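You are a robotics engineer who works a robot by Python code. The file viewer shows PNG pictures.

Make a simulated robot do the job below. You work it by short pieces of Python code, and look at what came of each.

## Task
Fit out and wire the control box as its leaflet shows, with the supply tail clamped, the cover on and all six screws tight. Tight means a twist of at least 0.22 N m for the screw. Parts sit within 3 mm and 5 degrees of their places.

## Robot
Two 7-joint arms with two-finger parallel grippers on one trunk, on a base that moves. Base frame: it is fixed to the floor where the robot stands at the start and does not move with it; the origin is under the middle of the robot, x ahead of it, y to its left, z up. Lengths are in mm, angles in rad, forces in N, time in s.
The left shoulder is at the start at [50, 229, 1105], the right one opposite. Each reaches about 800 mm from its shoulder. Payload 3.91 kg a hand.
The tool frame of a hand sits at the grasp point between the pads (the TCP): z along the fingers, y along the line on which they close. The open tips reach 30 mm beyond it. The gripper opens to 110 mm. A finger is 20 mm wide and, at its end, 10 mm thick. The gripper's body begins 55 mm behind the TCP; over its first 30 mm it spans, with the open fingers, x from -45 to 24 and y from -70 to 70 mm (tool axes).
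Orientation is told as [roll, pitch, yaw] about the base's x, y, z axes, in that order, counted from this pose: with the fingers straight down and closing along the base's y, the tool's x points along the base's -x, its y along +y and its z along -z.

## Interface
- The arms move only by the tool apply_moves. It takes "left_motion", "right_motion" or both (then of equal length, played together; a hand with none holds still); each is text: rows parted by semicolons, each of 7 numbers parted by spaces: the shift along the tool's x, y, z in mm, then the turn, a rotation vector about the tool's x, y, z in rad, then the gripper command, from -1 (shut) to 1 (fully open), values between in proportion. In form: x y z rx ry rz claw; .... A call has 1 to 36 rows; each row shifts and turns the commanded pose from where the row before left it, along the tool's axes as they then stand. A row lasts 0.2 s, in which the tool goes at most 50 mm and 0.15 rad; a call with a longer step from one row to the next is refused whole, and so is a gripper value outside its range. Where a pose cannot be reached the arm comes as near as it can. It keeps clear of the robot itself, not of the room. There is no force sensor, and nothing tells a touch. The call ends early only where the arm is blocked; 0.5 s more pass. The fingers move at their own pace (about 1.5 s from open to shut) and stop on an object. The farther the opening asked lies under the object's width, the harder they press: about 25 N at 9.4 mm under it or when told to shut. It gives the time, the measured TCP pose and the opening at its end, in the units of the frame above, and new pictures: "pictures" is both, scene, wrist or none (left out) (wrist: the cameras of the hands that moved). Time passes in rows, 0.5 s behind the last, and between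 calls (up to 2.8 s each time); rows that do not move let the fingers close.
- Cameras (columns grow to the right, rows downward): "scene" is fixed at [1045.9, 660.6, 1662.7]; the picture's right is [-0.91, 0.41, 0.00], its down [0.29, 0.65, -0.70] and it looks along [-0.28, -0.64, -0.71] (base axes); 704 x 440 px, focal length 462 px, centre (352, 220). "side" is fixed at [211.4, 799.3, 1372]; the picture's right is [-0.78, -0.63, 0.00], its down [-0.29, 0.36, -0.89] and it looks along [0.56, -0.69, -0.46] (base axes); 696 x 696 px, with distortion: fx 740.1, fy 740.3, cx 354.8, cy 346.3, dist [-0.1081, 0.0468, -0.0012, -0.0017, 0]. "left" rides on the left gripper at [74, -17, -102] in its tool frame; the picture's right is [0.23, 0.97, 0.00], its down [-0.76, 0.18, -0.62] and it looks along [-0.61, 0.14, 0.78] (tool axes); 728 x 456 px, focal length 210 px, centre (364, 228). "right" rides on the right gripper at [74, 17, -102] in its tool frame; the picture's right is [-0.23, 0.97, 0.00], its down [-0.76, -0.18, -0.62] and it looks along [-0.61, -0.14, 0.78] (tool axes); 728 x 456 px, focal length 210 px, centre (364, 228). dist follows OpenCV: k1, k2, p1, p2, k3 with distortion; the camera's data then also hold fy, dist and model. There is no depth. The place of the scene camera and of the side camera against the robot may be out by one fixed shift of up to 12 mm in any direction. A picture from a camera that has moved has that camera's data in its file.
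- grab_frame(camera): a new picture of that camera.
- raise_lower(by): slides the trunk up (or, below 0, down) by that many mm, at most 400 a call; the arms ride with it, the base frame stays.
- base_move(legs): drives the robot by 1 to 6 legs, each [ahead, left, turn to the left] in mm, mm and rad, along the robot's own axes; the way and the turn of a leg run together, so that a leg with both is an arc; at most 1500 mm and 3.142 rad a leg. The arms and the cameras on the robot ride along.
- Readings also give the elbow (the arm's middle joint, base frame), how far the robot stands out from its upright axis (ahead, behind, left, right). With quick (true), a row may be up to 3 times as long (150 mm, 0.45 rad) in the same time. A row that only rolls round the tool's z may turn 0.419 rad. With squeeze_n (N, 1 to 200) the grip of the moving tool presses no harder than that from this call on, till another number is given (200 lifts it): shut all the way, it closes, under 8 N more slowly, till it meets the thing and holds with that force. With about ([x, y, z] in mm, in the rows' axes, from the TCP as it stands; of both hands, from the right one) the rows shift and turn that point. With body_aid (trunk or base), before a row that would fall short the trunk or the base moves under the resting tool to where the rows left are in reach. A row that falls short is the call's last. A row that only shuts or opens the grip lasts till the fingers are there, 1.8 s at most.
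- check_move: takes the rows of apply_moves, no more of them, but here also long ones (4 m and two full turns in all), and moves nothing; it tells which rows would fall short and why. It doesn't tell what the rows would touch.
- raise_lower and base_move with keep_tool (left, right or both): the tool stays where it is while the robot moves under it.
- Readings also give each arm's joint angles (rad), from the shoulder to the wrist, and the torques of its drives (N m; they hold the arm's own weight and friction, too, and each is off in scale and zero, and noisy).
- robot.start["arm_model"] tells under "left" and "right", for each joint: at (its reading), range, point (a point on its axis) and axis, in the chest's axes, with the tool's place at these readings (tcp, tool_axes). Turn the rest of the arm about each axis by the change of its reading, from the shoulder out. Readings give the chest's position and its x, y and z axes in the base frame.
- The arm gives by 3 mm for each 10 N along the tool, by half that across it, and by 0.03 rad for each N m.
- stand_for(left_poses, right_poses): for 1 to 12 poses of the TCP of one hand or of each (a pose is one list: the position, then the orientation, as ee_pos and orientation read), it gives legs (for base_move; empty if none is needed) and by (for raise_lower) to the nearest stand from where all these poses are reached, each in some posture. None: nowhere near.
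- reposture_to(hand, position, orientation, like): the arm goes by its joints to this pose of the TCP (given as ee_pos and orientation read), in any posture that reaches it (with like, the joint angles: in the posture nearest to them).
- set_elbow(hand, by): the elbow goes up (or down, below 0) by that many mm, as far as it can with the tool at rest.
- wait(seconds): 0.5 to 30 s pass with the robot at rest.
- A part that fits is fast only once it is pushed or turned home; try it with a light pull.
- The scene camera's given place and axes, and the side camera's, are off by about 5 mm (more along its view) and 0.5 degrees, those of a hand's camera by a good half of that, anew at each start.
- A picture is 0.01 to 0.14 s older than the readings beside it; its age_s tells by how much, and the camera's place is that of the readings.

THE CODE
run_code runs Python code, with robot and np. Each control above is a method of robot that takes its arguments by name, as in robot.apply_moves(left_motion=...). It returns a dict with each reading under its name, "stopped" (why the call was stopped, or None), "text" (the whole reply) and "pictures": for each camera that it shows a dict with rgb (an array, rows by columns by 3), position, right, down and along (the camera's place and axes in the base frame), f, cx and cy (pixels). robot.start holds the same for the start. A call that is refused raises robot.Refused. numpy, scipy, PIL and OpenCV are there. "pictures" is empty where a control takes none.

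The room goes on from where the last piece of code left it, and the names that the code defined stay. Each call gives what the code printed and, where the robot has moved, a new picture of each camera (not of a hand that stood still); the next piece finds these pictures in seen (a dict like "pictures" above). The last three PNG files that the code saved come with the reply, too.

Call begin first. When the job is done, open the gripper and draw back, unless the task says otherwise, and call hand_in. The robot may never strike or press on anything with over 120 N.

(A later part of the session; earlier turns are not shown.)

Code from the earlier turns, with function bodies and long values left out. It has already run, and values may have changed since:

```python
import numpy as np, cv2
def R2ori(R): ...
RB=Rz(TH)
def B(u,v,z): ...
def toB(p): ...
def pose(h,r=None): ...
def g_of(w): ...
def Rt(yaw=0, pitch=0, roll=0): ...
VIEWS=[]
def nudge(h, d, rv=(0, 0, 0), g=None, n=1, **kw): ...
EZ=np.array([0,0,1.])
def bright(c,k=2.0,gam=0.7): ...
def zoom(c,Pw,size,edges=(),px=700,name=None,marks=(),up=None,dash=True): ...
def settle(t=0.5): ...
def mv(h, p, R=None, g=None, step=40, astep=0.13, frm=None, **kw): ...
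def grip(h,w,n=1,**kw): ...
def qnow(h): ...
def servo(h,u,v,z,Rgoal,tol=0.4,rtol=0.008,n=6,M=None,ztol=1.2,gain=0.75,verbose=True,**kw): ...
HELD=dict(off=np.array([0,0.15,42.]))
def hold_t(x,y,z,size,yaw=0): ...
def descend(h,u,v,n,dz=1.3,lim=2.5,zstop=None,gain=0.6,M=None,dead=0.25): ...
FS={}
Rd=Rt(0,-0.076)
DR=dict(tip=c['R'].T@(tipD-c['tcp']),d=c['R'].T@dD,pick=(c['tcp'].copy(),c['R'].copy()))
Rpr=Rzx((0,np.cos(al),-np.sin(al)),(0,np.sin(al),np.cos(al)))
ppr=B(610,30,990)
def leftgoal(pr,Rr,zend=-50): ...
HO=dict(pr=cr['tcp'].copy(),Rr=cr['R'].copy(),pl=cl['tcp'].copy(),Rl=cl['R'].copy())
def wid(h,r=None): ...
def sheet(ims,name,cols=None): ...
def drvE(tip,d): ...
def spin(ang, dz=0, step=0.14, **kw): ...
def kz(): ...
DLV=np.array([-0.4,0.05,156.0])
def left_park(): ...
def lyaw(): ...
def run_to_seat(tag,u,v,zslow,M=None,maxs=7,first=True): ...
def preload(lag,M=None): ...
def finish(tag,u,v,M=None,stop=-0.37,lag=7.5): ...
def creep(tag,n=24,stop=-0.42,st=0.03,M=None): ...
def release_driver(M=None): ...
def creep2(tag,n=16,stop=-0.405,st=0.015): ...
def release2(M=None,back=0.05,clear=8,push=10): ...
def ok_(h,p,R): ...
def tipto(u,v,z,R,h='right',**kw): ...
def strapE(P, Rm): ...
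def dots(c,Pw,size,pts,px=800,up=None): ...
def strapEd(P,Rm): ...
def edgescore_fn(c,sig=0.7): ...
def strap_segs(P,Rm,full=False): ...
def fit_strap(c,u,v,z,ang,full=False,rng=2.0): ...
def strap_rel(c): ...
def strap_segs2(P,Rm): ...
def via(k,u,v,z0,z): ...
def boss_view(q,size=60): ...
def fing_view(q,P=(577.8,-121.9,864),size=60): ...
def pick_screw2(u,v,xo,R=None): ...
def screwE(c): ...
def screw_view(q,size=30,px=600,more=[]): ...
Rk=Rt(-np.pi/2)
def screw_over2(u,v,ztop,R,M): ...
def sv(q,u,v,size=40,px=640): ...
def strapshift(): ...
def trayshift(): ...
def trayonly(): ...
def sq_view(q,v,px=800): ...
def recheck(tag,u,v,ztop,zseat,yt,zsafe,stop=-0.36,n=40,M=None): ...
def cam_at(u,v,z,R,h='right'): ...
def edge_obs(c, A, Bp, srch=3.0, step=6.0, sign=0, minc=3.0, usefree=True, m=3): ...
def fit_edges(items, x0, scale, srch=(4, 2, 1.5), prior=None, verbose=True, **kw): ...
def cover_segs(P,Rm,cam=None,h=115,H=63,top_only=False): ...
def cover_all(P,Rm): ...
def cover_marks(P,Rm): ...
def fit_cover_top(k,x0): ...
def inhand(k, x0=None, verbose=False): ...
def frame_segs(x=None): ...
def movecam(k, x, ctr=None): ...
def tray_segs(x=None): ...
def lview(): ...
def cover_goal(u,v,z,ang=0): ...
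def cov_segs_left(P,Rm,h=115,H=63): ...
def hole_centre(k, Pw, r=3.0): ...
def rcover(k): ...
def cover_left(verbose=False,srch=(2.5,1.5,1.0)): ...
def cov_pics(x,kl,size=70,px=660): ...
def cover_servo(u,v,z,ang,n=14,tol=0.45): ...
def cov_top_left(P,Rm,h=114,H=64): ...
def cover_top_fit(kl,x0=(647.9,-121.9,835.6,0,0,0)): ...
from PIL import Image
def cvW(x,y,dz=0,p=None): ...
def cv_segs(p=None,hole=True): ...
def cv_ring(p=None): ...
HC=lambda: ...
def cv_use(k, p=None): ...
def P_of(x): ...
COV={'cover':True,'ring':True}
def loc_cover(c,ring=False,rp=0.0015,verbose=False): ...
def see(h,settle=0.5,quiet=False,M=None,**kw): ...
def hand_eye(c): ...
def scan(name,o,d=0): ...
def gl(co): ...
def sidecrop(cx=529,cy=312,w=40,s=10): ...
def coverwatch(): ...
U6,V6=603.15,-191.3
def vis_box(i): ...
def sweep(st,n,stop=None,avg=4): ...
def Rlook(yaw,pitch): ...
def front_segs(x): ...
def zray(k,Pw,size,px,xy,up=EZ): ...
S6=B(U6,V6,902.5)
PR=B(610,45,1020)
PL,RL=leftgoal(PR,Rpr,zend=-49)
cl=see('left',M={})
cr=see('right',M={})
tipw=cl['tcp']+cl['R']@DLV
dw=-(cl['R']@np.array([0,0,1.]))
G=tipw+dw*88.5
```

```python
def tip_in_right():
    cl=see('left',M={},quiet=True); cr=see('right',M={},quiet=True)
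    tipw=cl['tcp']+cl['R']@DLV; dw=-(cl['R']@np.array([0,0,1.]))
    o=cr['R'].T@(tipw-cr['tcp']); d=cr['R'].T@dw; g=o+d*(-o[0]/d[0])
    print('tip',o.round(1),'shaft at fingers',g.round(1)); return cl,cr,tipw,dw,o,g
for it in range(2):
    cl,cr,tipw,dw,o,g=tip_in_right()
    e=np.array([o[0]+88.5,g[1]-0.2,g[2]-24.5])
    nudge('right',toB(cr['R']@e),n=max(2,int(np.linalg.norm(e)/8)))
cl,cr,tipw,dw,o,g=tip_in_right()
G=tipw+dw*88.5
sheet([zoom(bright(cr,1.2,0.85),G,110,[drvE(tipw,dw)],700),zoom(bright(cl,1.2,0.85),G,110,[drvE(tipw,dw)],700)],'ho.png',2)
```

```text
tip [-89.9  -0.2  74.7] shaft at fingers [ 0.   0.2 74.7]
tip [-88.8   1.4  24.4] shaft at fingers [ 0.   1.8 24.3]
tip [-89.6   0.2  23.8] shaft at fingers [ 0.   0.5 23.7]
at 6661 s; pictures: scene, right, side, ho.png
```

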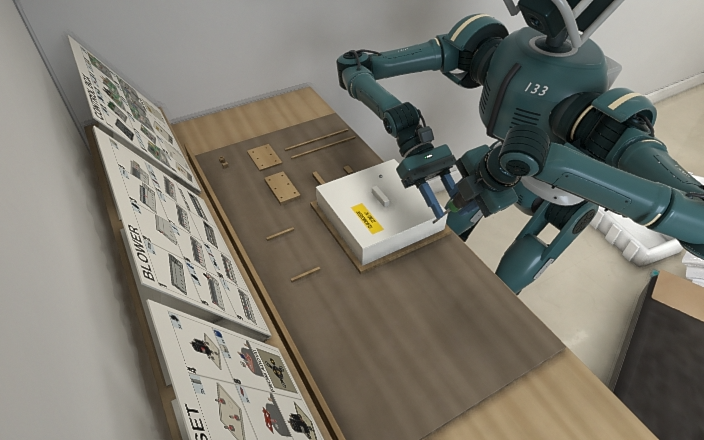

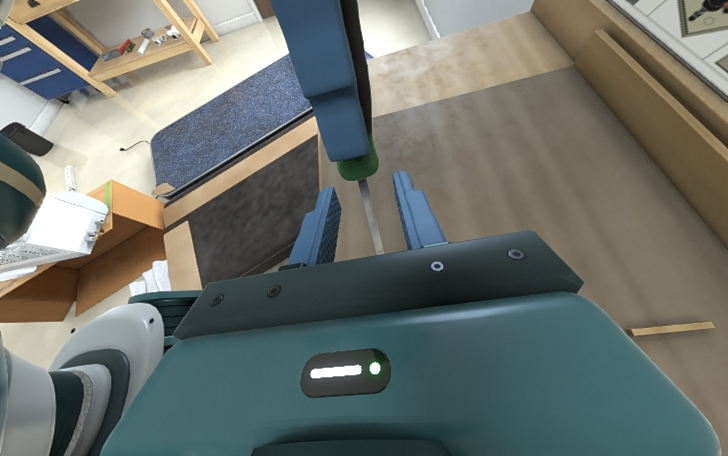

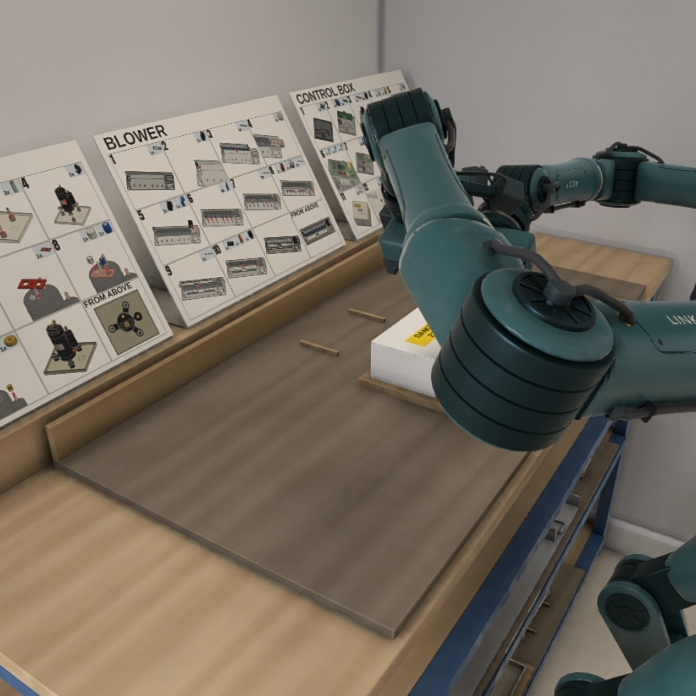

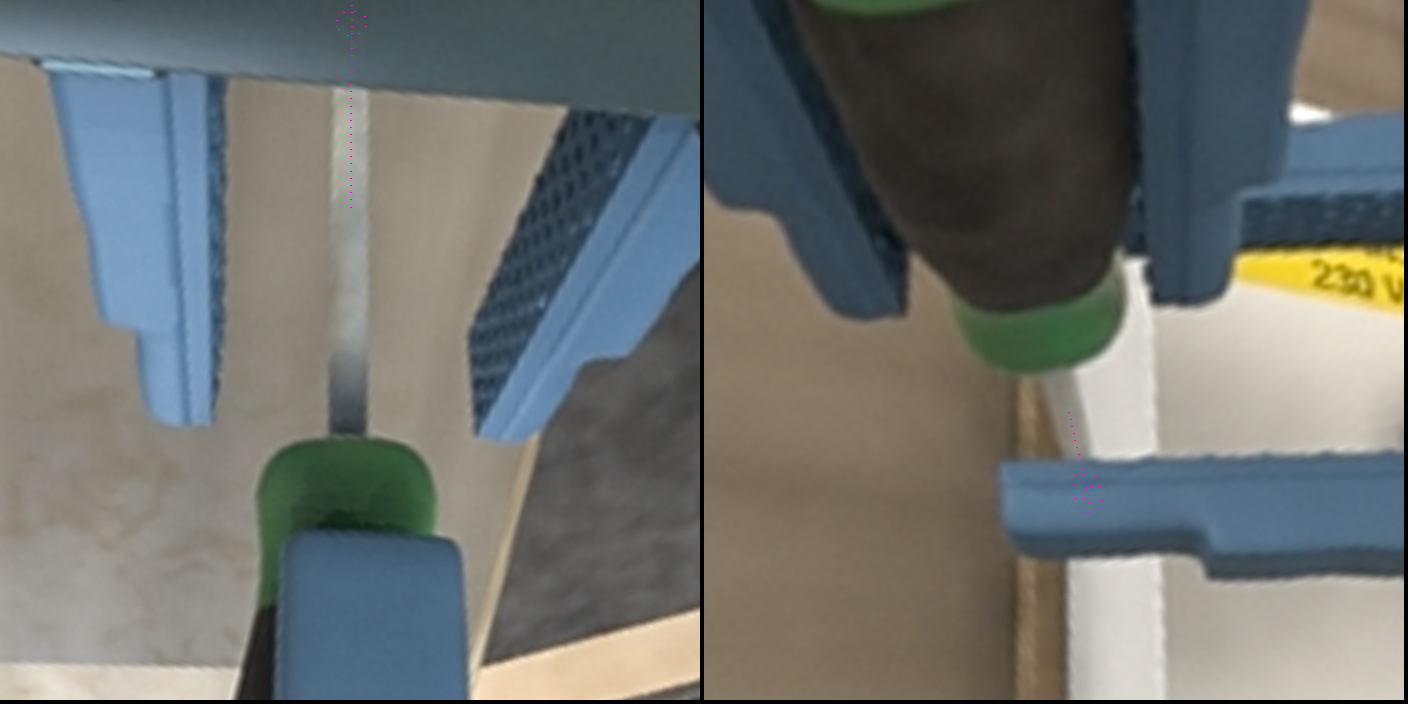

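```python
grip('right',12,squeeze_n=200); grip('right',0,squeeze_n=200); settle(1.0)
cl,cr,tipw,dw,o,g=tip_in_right(); print(wid('right'),wid('left'))
G=tipw+dw*88.5
sheet([zoom(bright(cr,1.2,0.85),G,110,[drvE(tipw,dw)],600),zoom(bright(cl,1.2,0.85),G,110,[drvE(tipw,dw)],600)],'ho.png',2)
```

```text
tip [-89.2   0.4  23.6] shaft at fingers [ 0.   0.1 23.9]
5.2 29.1
at 6664 s; pictures: scene, right, side, ho.png
```

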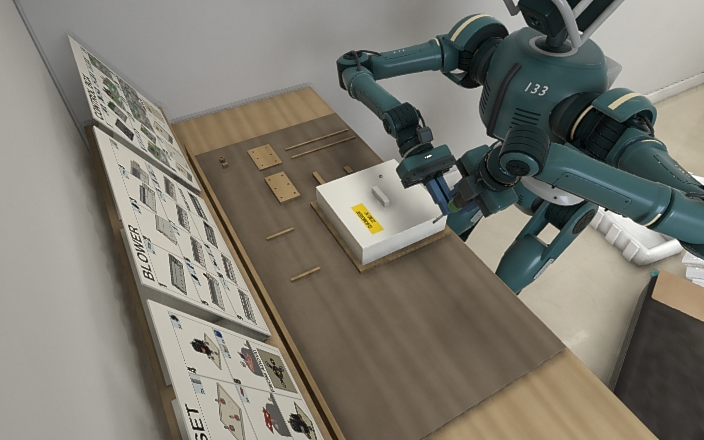

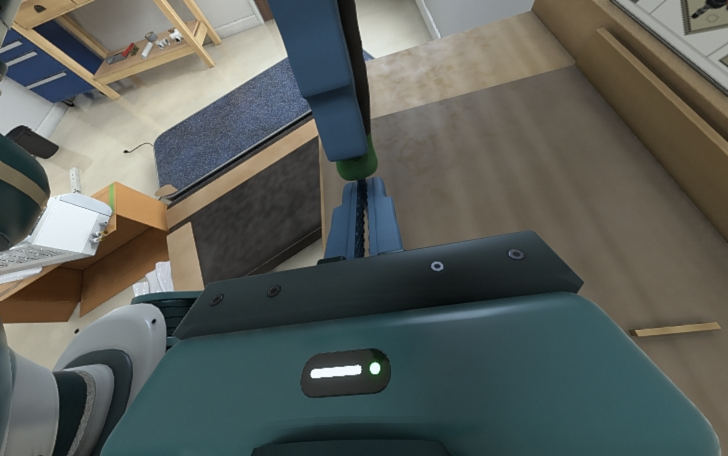

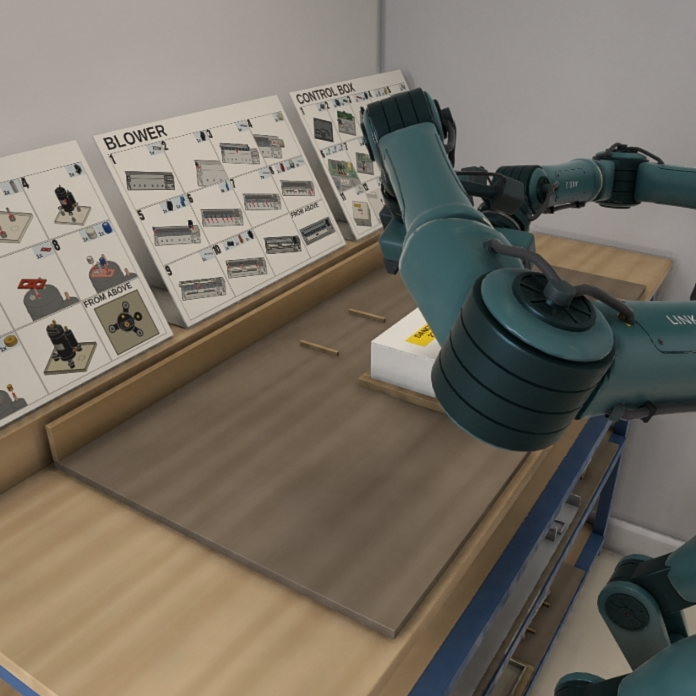

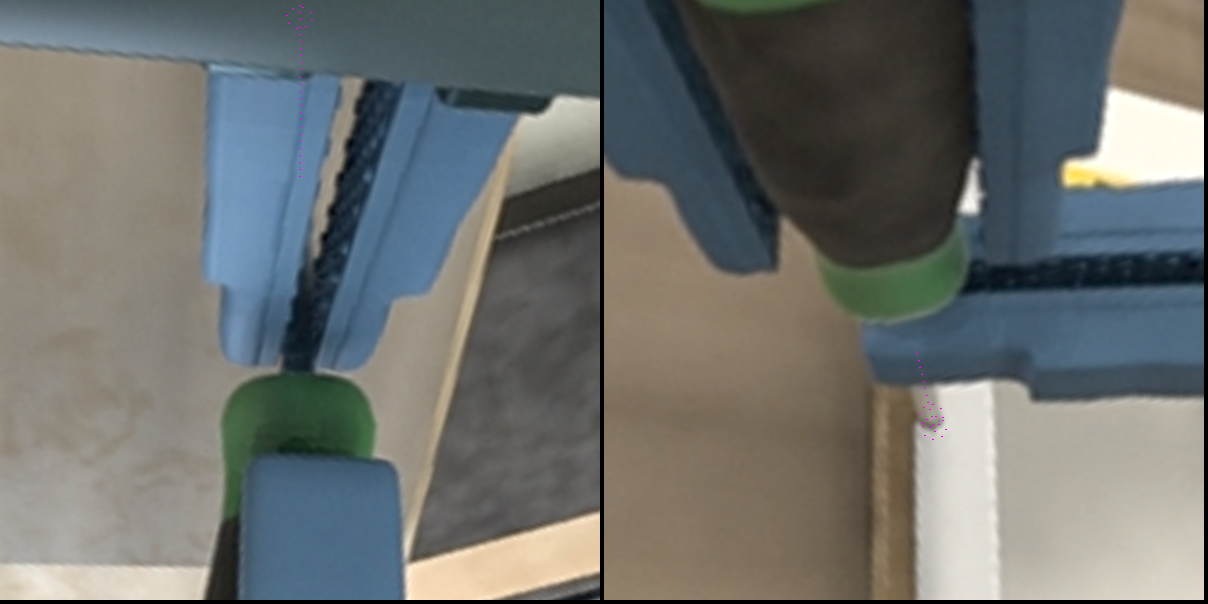

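```python
DTIP=o.copy()
grip('left',46); settle(1.0); ca=see('right',M={}); print(wid('right'),wid('left'))
p,R=pose('left'); print(ok_('left',p-R[:,2]*105,R))
mv('left',p-R[:,2]*105,R,step=12)
cb=see('right',M={}); cl=see('left',M={}); print(wid('right'))
tipw=cb['tcp']+cb['R']@DTIP; dw=cb['R'][:,0]; G=tipw+dw*130
def drvAll(tipw,dw): return drvE(tipw,dw)+[(tipw,tipw+dw*205)]
sheet([zoom(bright(k,1.2,0.85),G,220,[drvAll(tipw,dw)],600) for k in (ca,cb,cl)],'ho.png',3)
```

```text
view 3355 tcp [ 610.1    47.83 1020.25] ori [-0.0144  1.0776 -1.5844] w 5.2 
5.2 45.7
every row is in reach
view 3356 tcp [ 610.04   47.81 1020.2 ] ori [-0.0154  1.0776 -1.5839] w 5.2 
view 3357 tcp [ 610.36  151.78 1159.37] ori [-0.4966  0.0033 -0.0039] w 45.7 
5.2
at 6670 s; pictures: scene, left, side, ho.png
```

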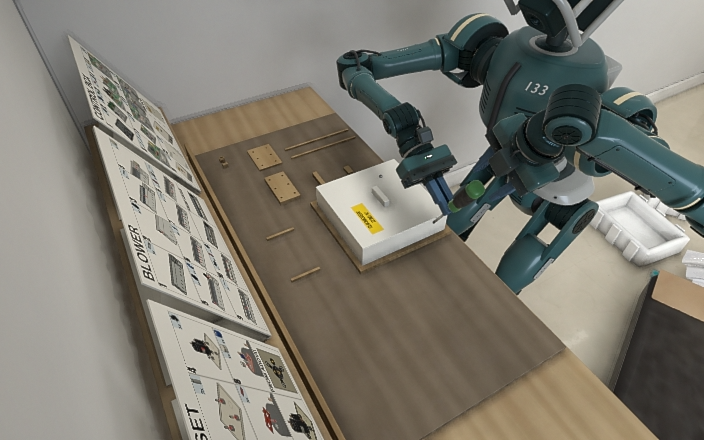

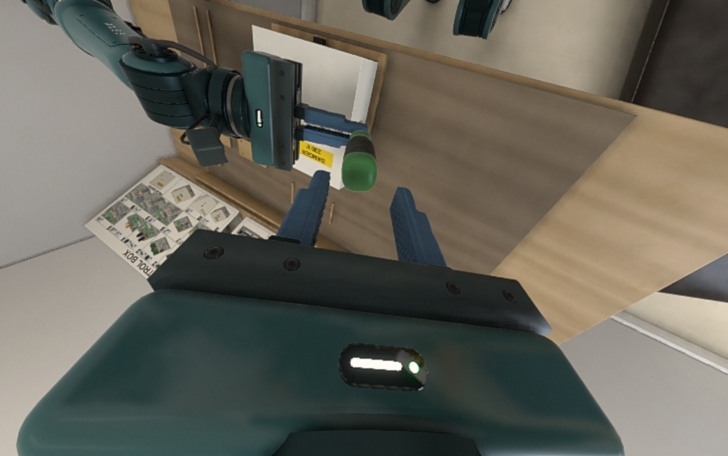

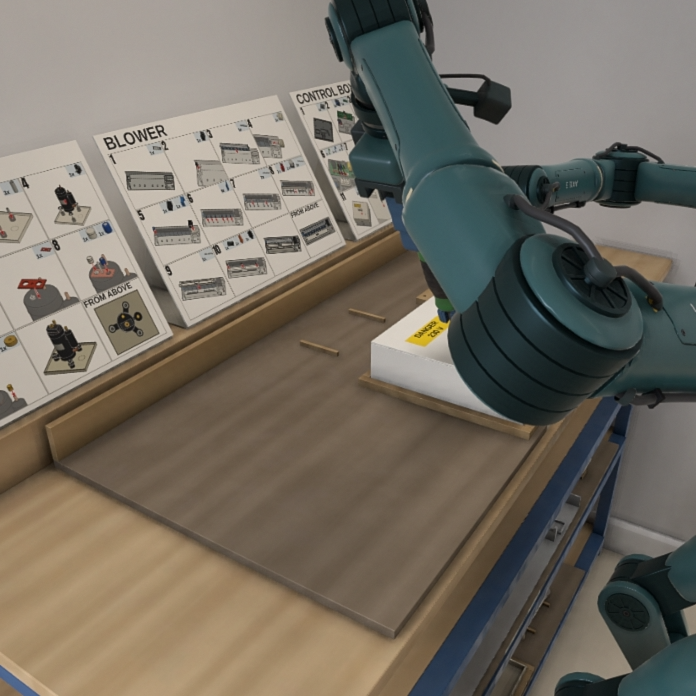

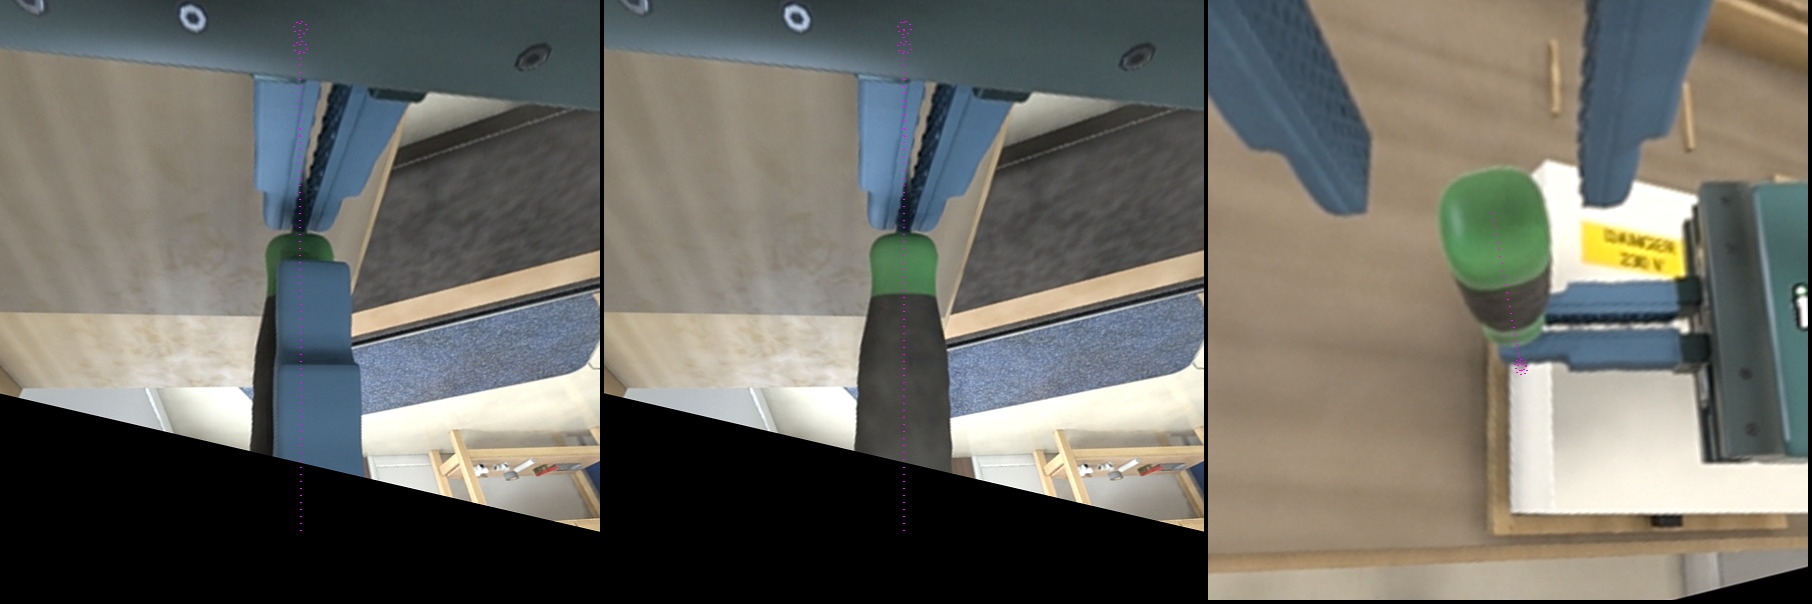

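```python
p,R=pose('left'); mv('left',B(590,260,1140),Rt(0.0),step=30)
mv('right',B(612,30,1060),Rpr,step=20)
mv('right',B(620,-120,1060),Rt(-np.pi/2,-0.6),step=25,astep=0.08)
mv('right',B(630,-250,1020),Rk,step=25,astep=0.08)
mv('right',B(640,-400,1000),Rt(-0.8),step=25,astep=0.08)
print(R2ori(RB.T@Rd).round(3),R2ori(RB.T@DR['pick'][1]).round(3),toB(DR['pick'][0]).round(1))
mv('right',B(649.9,-473,930),Rd,step=25,astep=0.08)
c=see('right',M=FS); print(wid('right'))
tipw=c['tcp']+c['R']@DTIP; dw=c['R'][:,0]
print('tip',toB(tipw).round(1),'end',toB(tipw+dw*205).round(1))
rails=[(B(560,-472.75+s,836.4),B(750,-472.75+s,836.4)) for s in(-19,19)]
sc=robot.grab_frame(camera='side')['pictures']['side']['rgb']
sheet([zoom(bright(c,1.2,0.85),B(640,-473,850),260,[drvAll(tipw,dw),rails],700),np.array(Image.fromarray(sc[180:340,470:670]).resize((875,700),Image.BICUBIC))],'ho.png',2)
```

```text
[-0.     0.076  0.   ] [ 0.008  0.077 -0.003] [ 649.9 -473.   868.3]
   (no landmarks)
view 3358 tcp [ 650.84 -472.5   931.79] ori [ 0.0018  0.0758 -0.0028] w 5.2 
5.2
tip [ 738.  -472.3  901.5] end [ 533.6 -471.8  917. ]
at 6685 s; pictures: scene, right, left, side, ho.png
```

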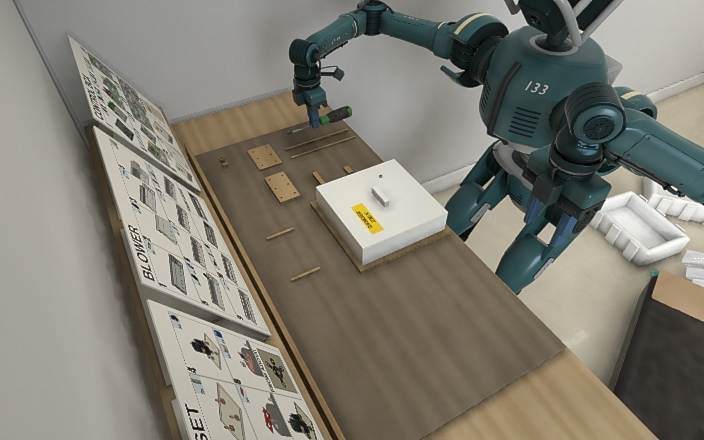

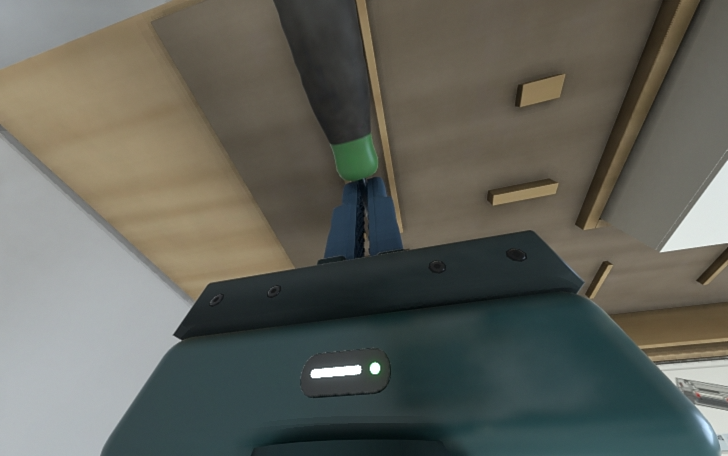

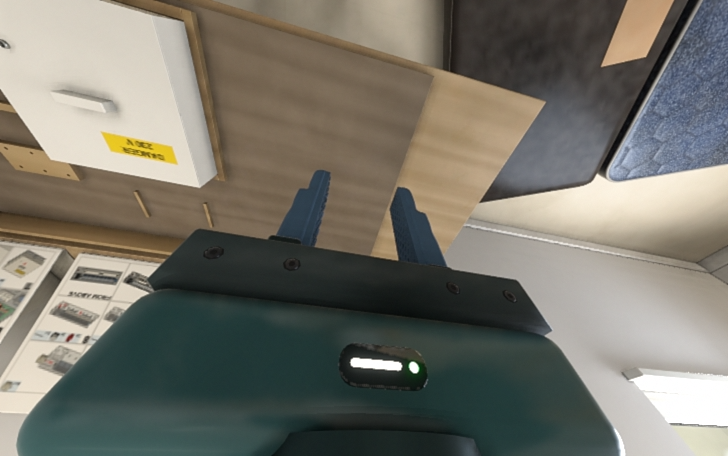

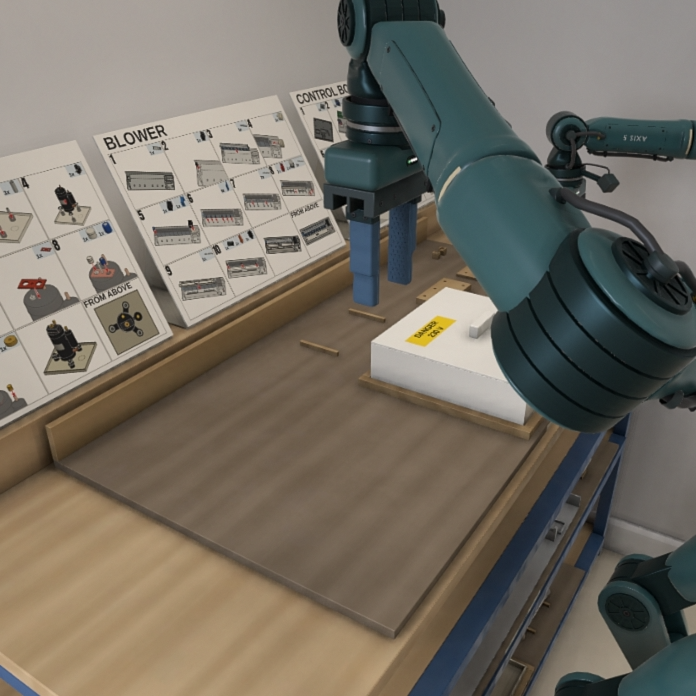

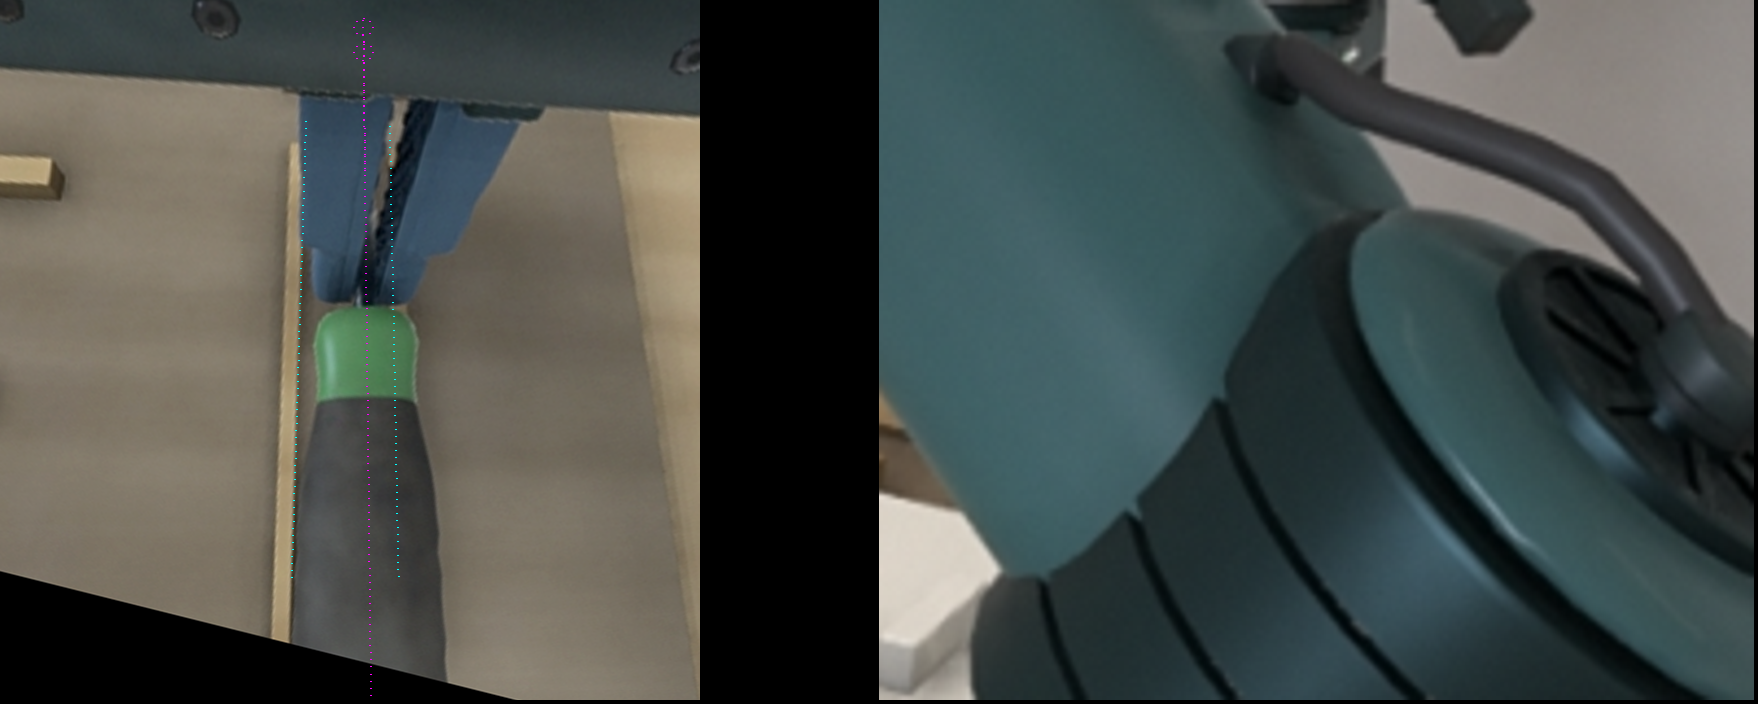

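```python
mv('left',B(560,330,1130),Rt(0.3),step=30)
HELD.clear(); hold_t(0,0,0,(1,1,1))
mv('right',B(649.5,-472.8,885),Rd,step=15)
c=servo('right',649.3,-472.8,872,Rd,tol=0.6,M={})
c=descend('right',649.3,-472.8,9,dz=1.2,lim=1.8,zstop=864.3,M={})
tipw=c['tcp']+c['R']@DTIP; dw=c['R'][:,0]
print('tip',toB(tipw).round(1),'end',toB(tipw+dw*205).round(1),wid('right'))
sc=robot.grab_frame(camera='side')['pictures']['side']['rgb']
sheet([zoom(bright(c,1.2,0.85),B(640,-473,845),200,[drvAll(tipw,dw),rails],700),np.array(Image.fromarray(sc[220:340,490:650]).resize((933,700),Image.BICUBIC))],'ho.png',2)
```

```text
servo it 5 err [ 0.1  -0.54  1.27] [-0.0033  0.002   0.0022] None
cmd -1.2 lag -0.7 part [ 649.5  -472.06  868.92] ori [ 0.002  0.075 -0.002] F [-0.3 -0.3 -0.2] 
cmd -2.4 lag 2.1 part [ 648.61 -473.56  870.51] ori [ 0.002  0.075 -0.002] F [-1.2 -0.4  0.8] 
tip [ 735.8 -473.3  840.3] end [ 531.4 -472.9  855.6] 5.2
at 6699 s; pictures: scene, right, left, side, ho.png
```

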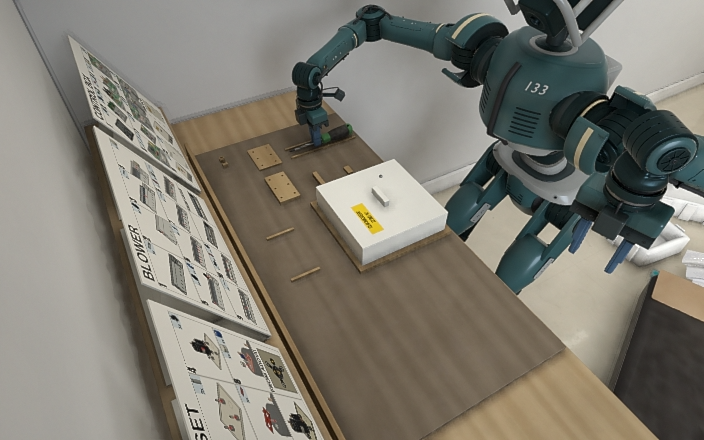

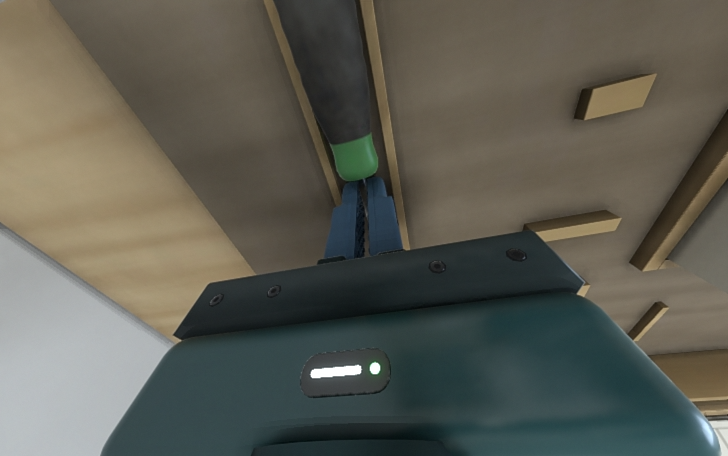

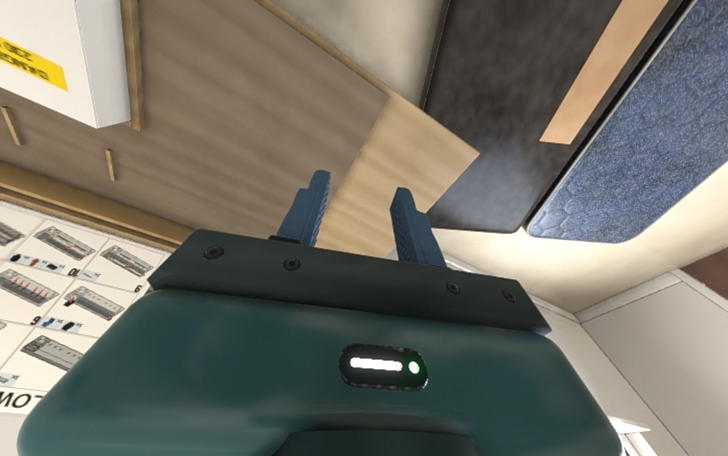

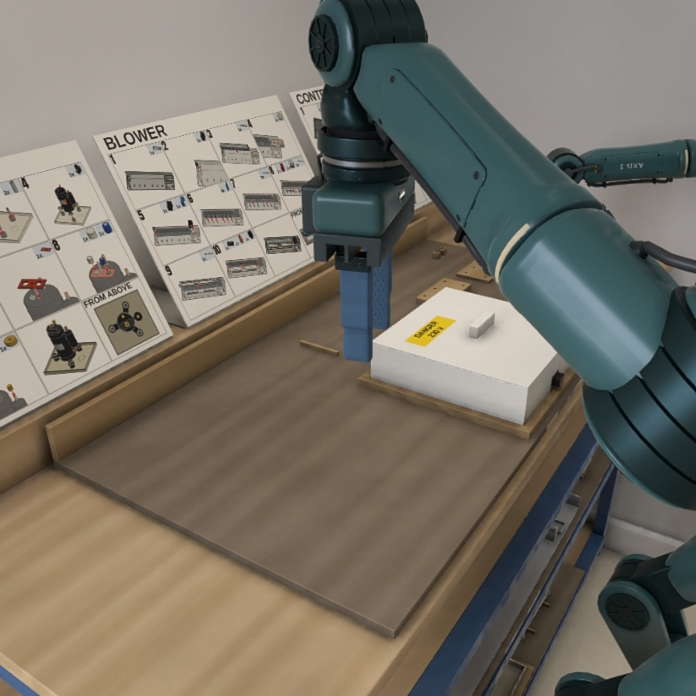

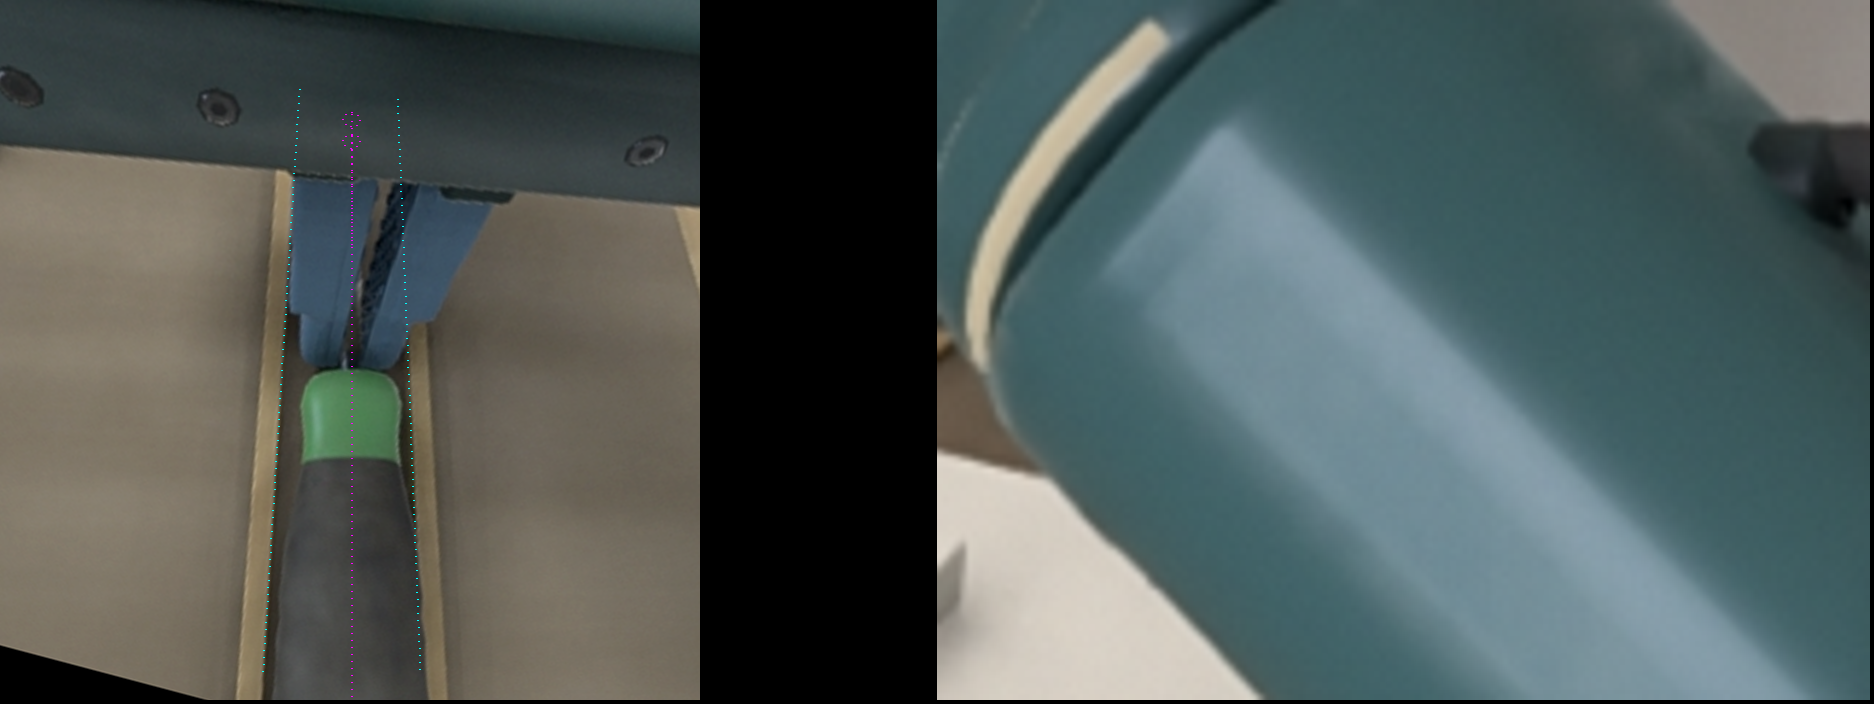

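```python
c=descend('right',649.3,-472.8,8,dz=1.0,lim=2.4,zstop=864.6,M={},dead=5)
tipw=c['tcp']+c['R']@DTIP; dw=c['R'][:,0]
print('tip',toB(tipw).round(1),'end',toB(tipw+dw*205).round(1),wid('right'))
sheet([zoom(bright(c,1.2,0.85),B(640,-473,845),200,[drvAll(tipw,dw),rails],700)],'ho.png',1)
```

```text
cmd -1.0 lag -1.2 part [ 649.65 -474.    868.37] ori [ 0.003  0.074 -0.002] F [-0.6 -0.4  0.1] 
cmd -2.0 lag -0.6 part [ 649.62 -473.89  867.96] ori [ 0.003  0.073 -0.002] F [-2.7 -0.8  2.6] 
cmd -3.0 lag -1.9 part [ 649.7  -473.48  865.66] ori [ 0.002  0.073 -0.003] F [-2.3 -0.5  2.1] 
cmd -4.0 lag -1.0 part [ 649.53 -474.27  865.53] ori [ 0.002  0.074 -0.003] F [-0.4 -0.5  1.4] 
cmd -5.0 lag -0.1 part [ 649.55 -474.36  865.42] ori [ 0.     0.077 -0.003] F [-0.8 -0.6  3.5] 
cmd -6.0 lag 0.5 part [ 649.65 -474.38  865.07] ori [-0.001  0.077 -0.003] F [-0.6 -0.7  4.7] 
cmd -7.0 lag 1.5 part [ 649.66 -474.33  865.03] ori [-0.001  0.077 -0.003] F [-0.1 -0.9  4.7] 
cmd -8.0 lag 2.5 part [ 649.67 -474.26  865.01] ori [-0.001  0.076 -0.002] F [-0.2 -1.   6.4] 
tip [ 736.8 -474.1  834.7] end [ 532.4 -473.7  850.2] 4.9
at 6708 s; pictures: scene, right, side, ho.png
```

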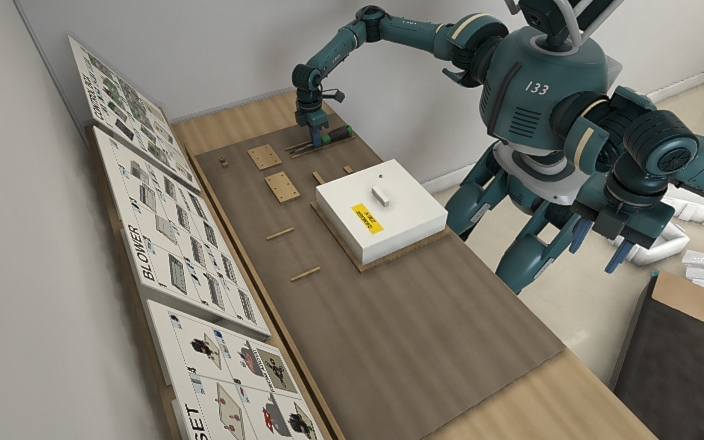

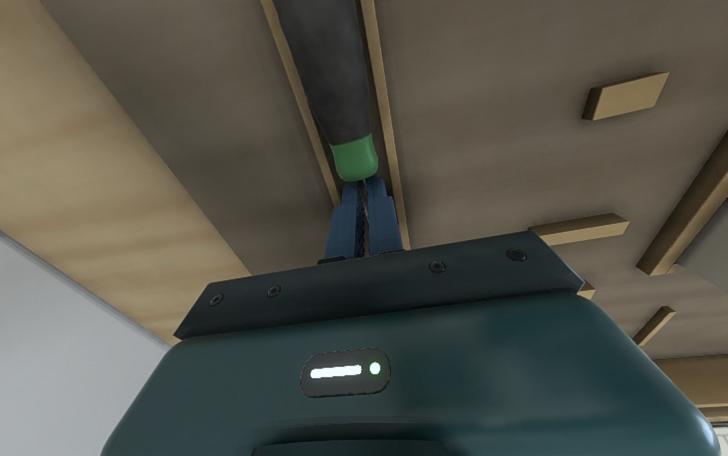

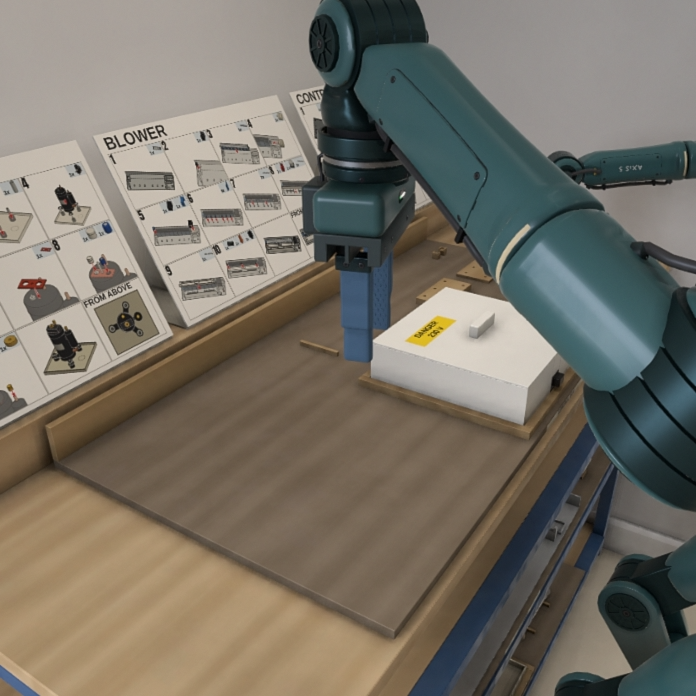

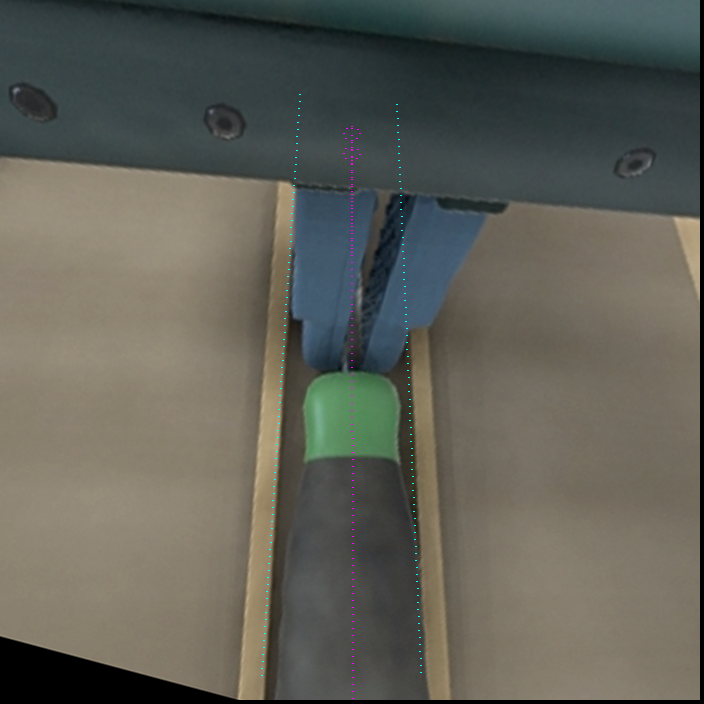

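```python
nudge('right',(0,0.5,2.2),n=2); grip('right',12); settle(1.0); ca=see('right',M={})
nudge('right',(0,0,10),n=4); nudge('right',(0,0,50),n=4); cb=see('right',M={})
mv('right',B(660,-420,990),Rt(-0.5),g=g_of(80)); cc=see('right',M={})
sc=robot.grab_frame(camera='scene')['pictures']['scene']['rgb']; s0=robot.start['pictures']['scene']['rgb']
crop=lambda im:np.array(Image.fromarray(im[95:215,200:400]).resize((900,540),Image.BICUBIC))
sheet([crop(s0),crop(sc),zoom(bright(ca,1.2,0.85),B(640,-473,845),260,[rails],540),zoom(bright(cc,1.2,0.85),B(640,-473,845),260,[rails],540)],'ho.png',2)
```

```text
view 3378 tcp [ 649.04 -474.01  863.95] ori [ 0.0009  0.0757 -0.0012] w 12.2 
view 3379 tcp [ 649.2  -472.37  923.77] ori [ 0.0009  0.075  -0.0015] w 12.2 
view 3380 tcp [ 659.42 -420.63  990.64] ori [-0.0067  0.0006 -0.4979] w 80.3
at 6716 s; pictures: scene, right, side, ho.png
```

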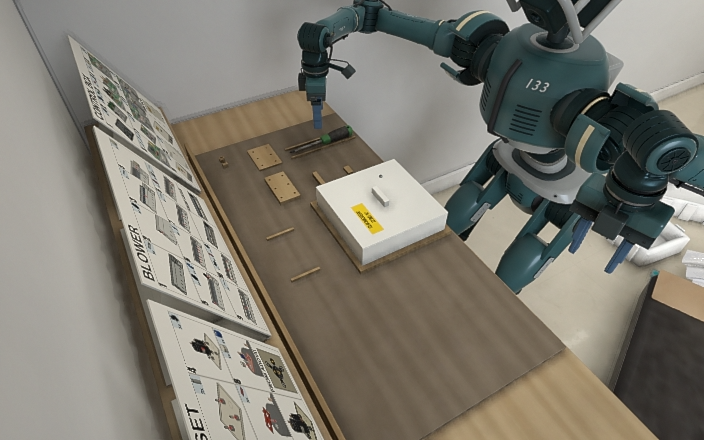

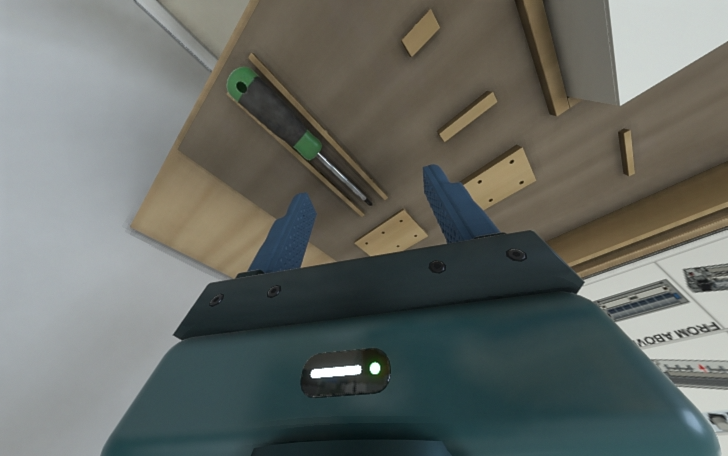

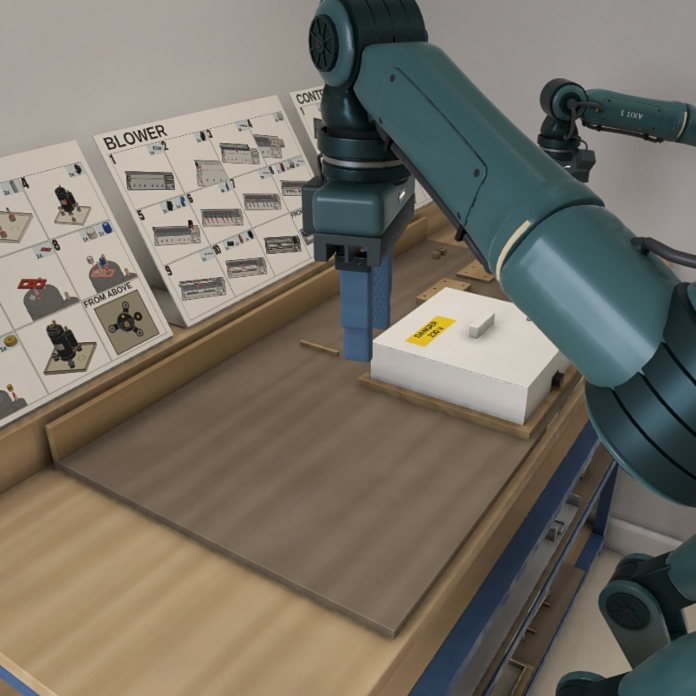

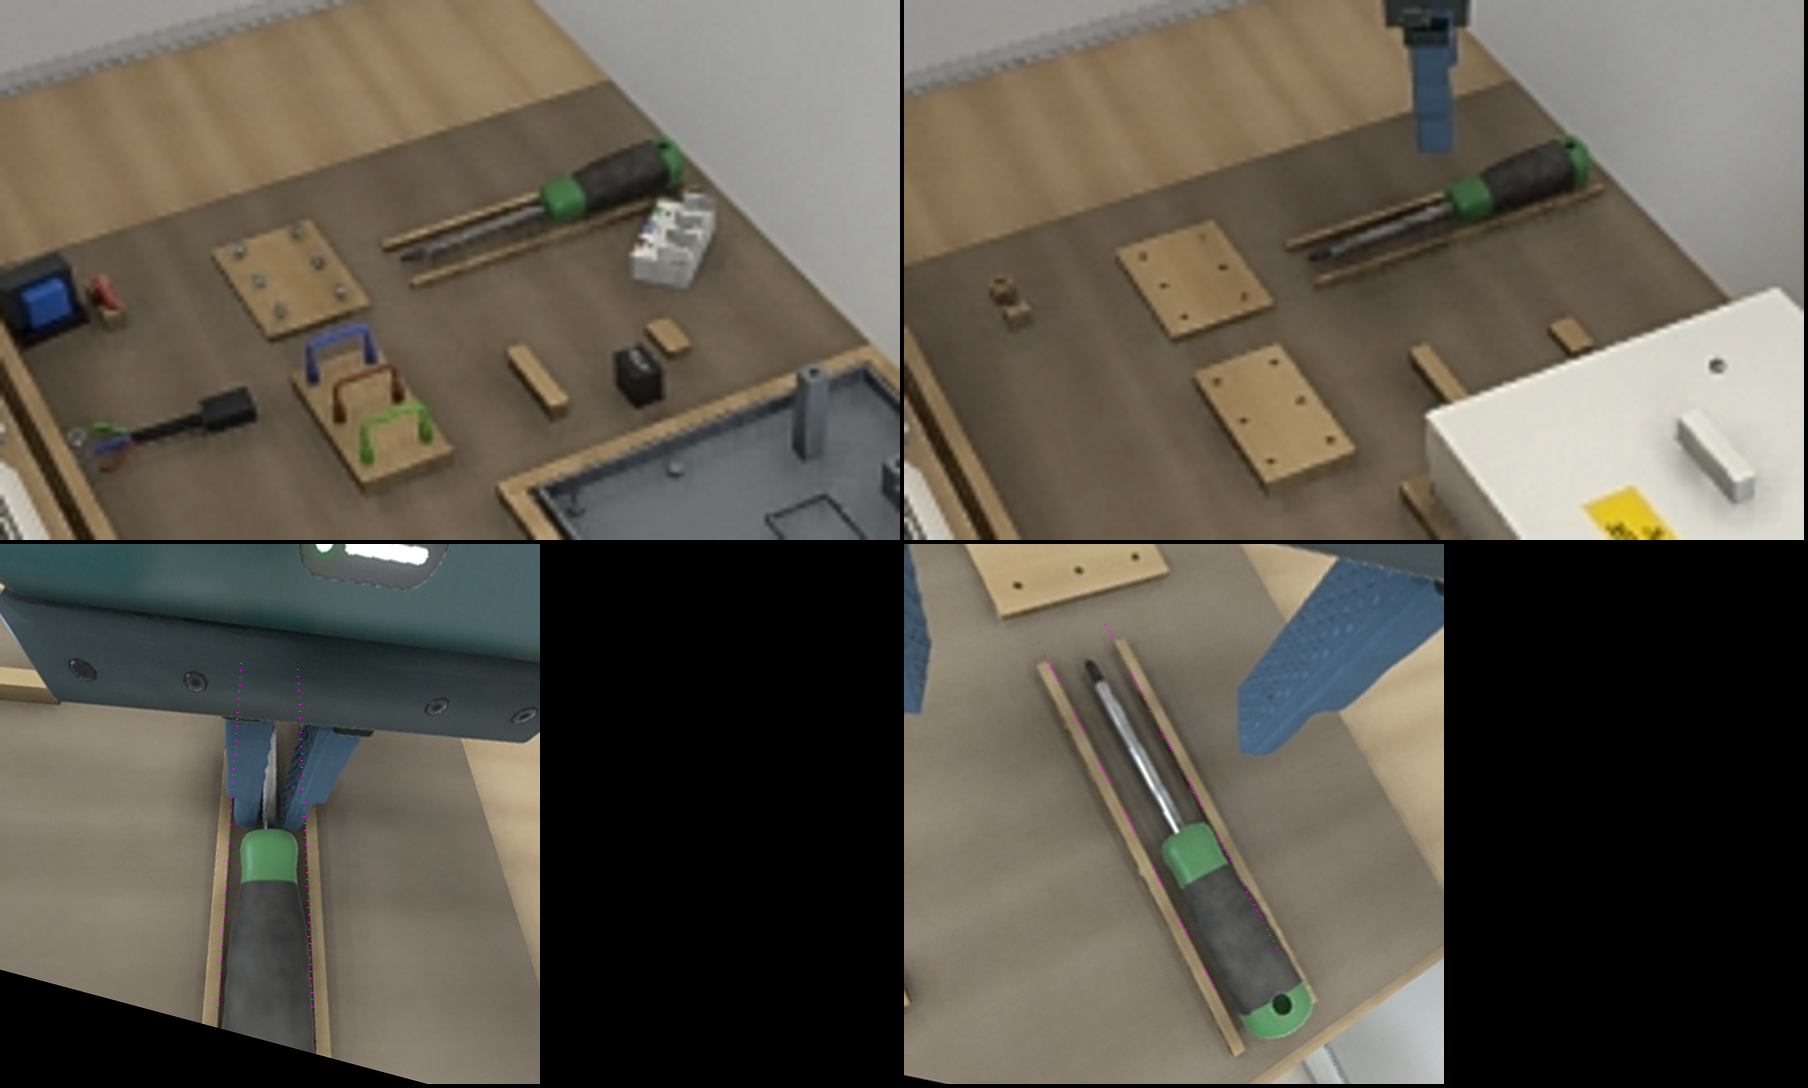

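```python
mv('right',B(560,-420,1080),Rt(-0.5),g=1.0)
p,R=pose('left'); mv('left',B(540,250,1130),R,g=1.0)
settle(1.5)
sc=robot.grab_frame(camera='scene')['pictures']['scene']['rgb']
up2=lambda im:np.array(Image.fromarray(im).resize((im.shape[1]*3//2,im.shape[0]*3//2),Image.LANCZOS))
sheet([up2(s0),up2(sc)],'cmp.png',1)
# stored views that look at the leaflet
L=[]
for i in range(len(VIEWS)):
    k=VIEWS[i]
    if 'hand' not in k: continue
    a=RB.T@k['along']; t=toB(k['position'])
    if a[0]>0.72 and t[0]>640 and t[1]<-250: L.append((i,t.round(0).tolist(),a.round(2).tolist()))
print(L[:30],len(L))
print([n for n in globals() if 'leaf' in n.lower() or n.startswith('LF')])
```

```text
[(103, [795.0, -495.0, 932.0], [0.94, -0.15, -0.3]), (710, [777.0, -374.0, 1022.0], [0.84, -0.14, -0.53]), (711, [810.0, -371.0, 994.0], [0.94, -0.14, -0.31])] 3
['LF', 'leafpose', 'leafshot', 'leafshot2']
at 6720 s; pictures: scene, right, left, side, cmp.png
```

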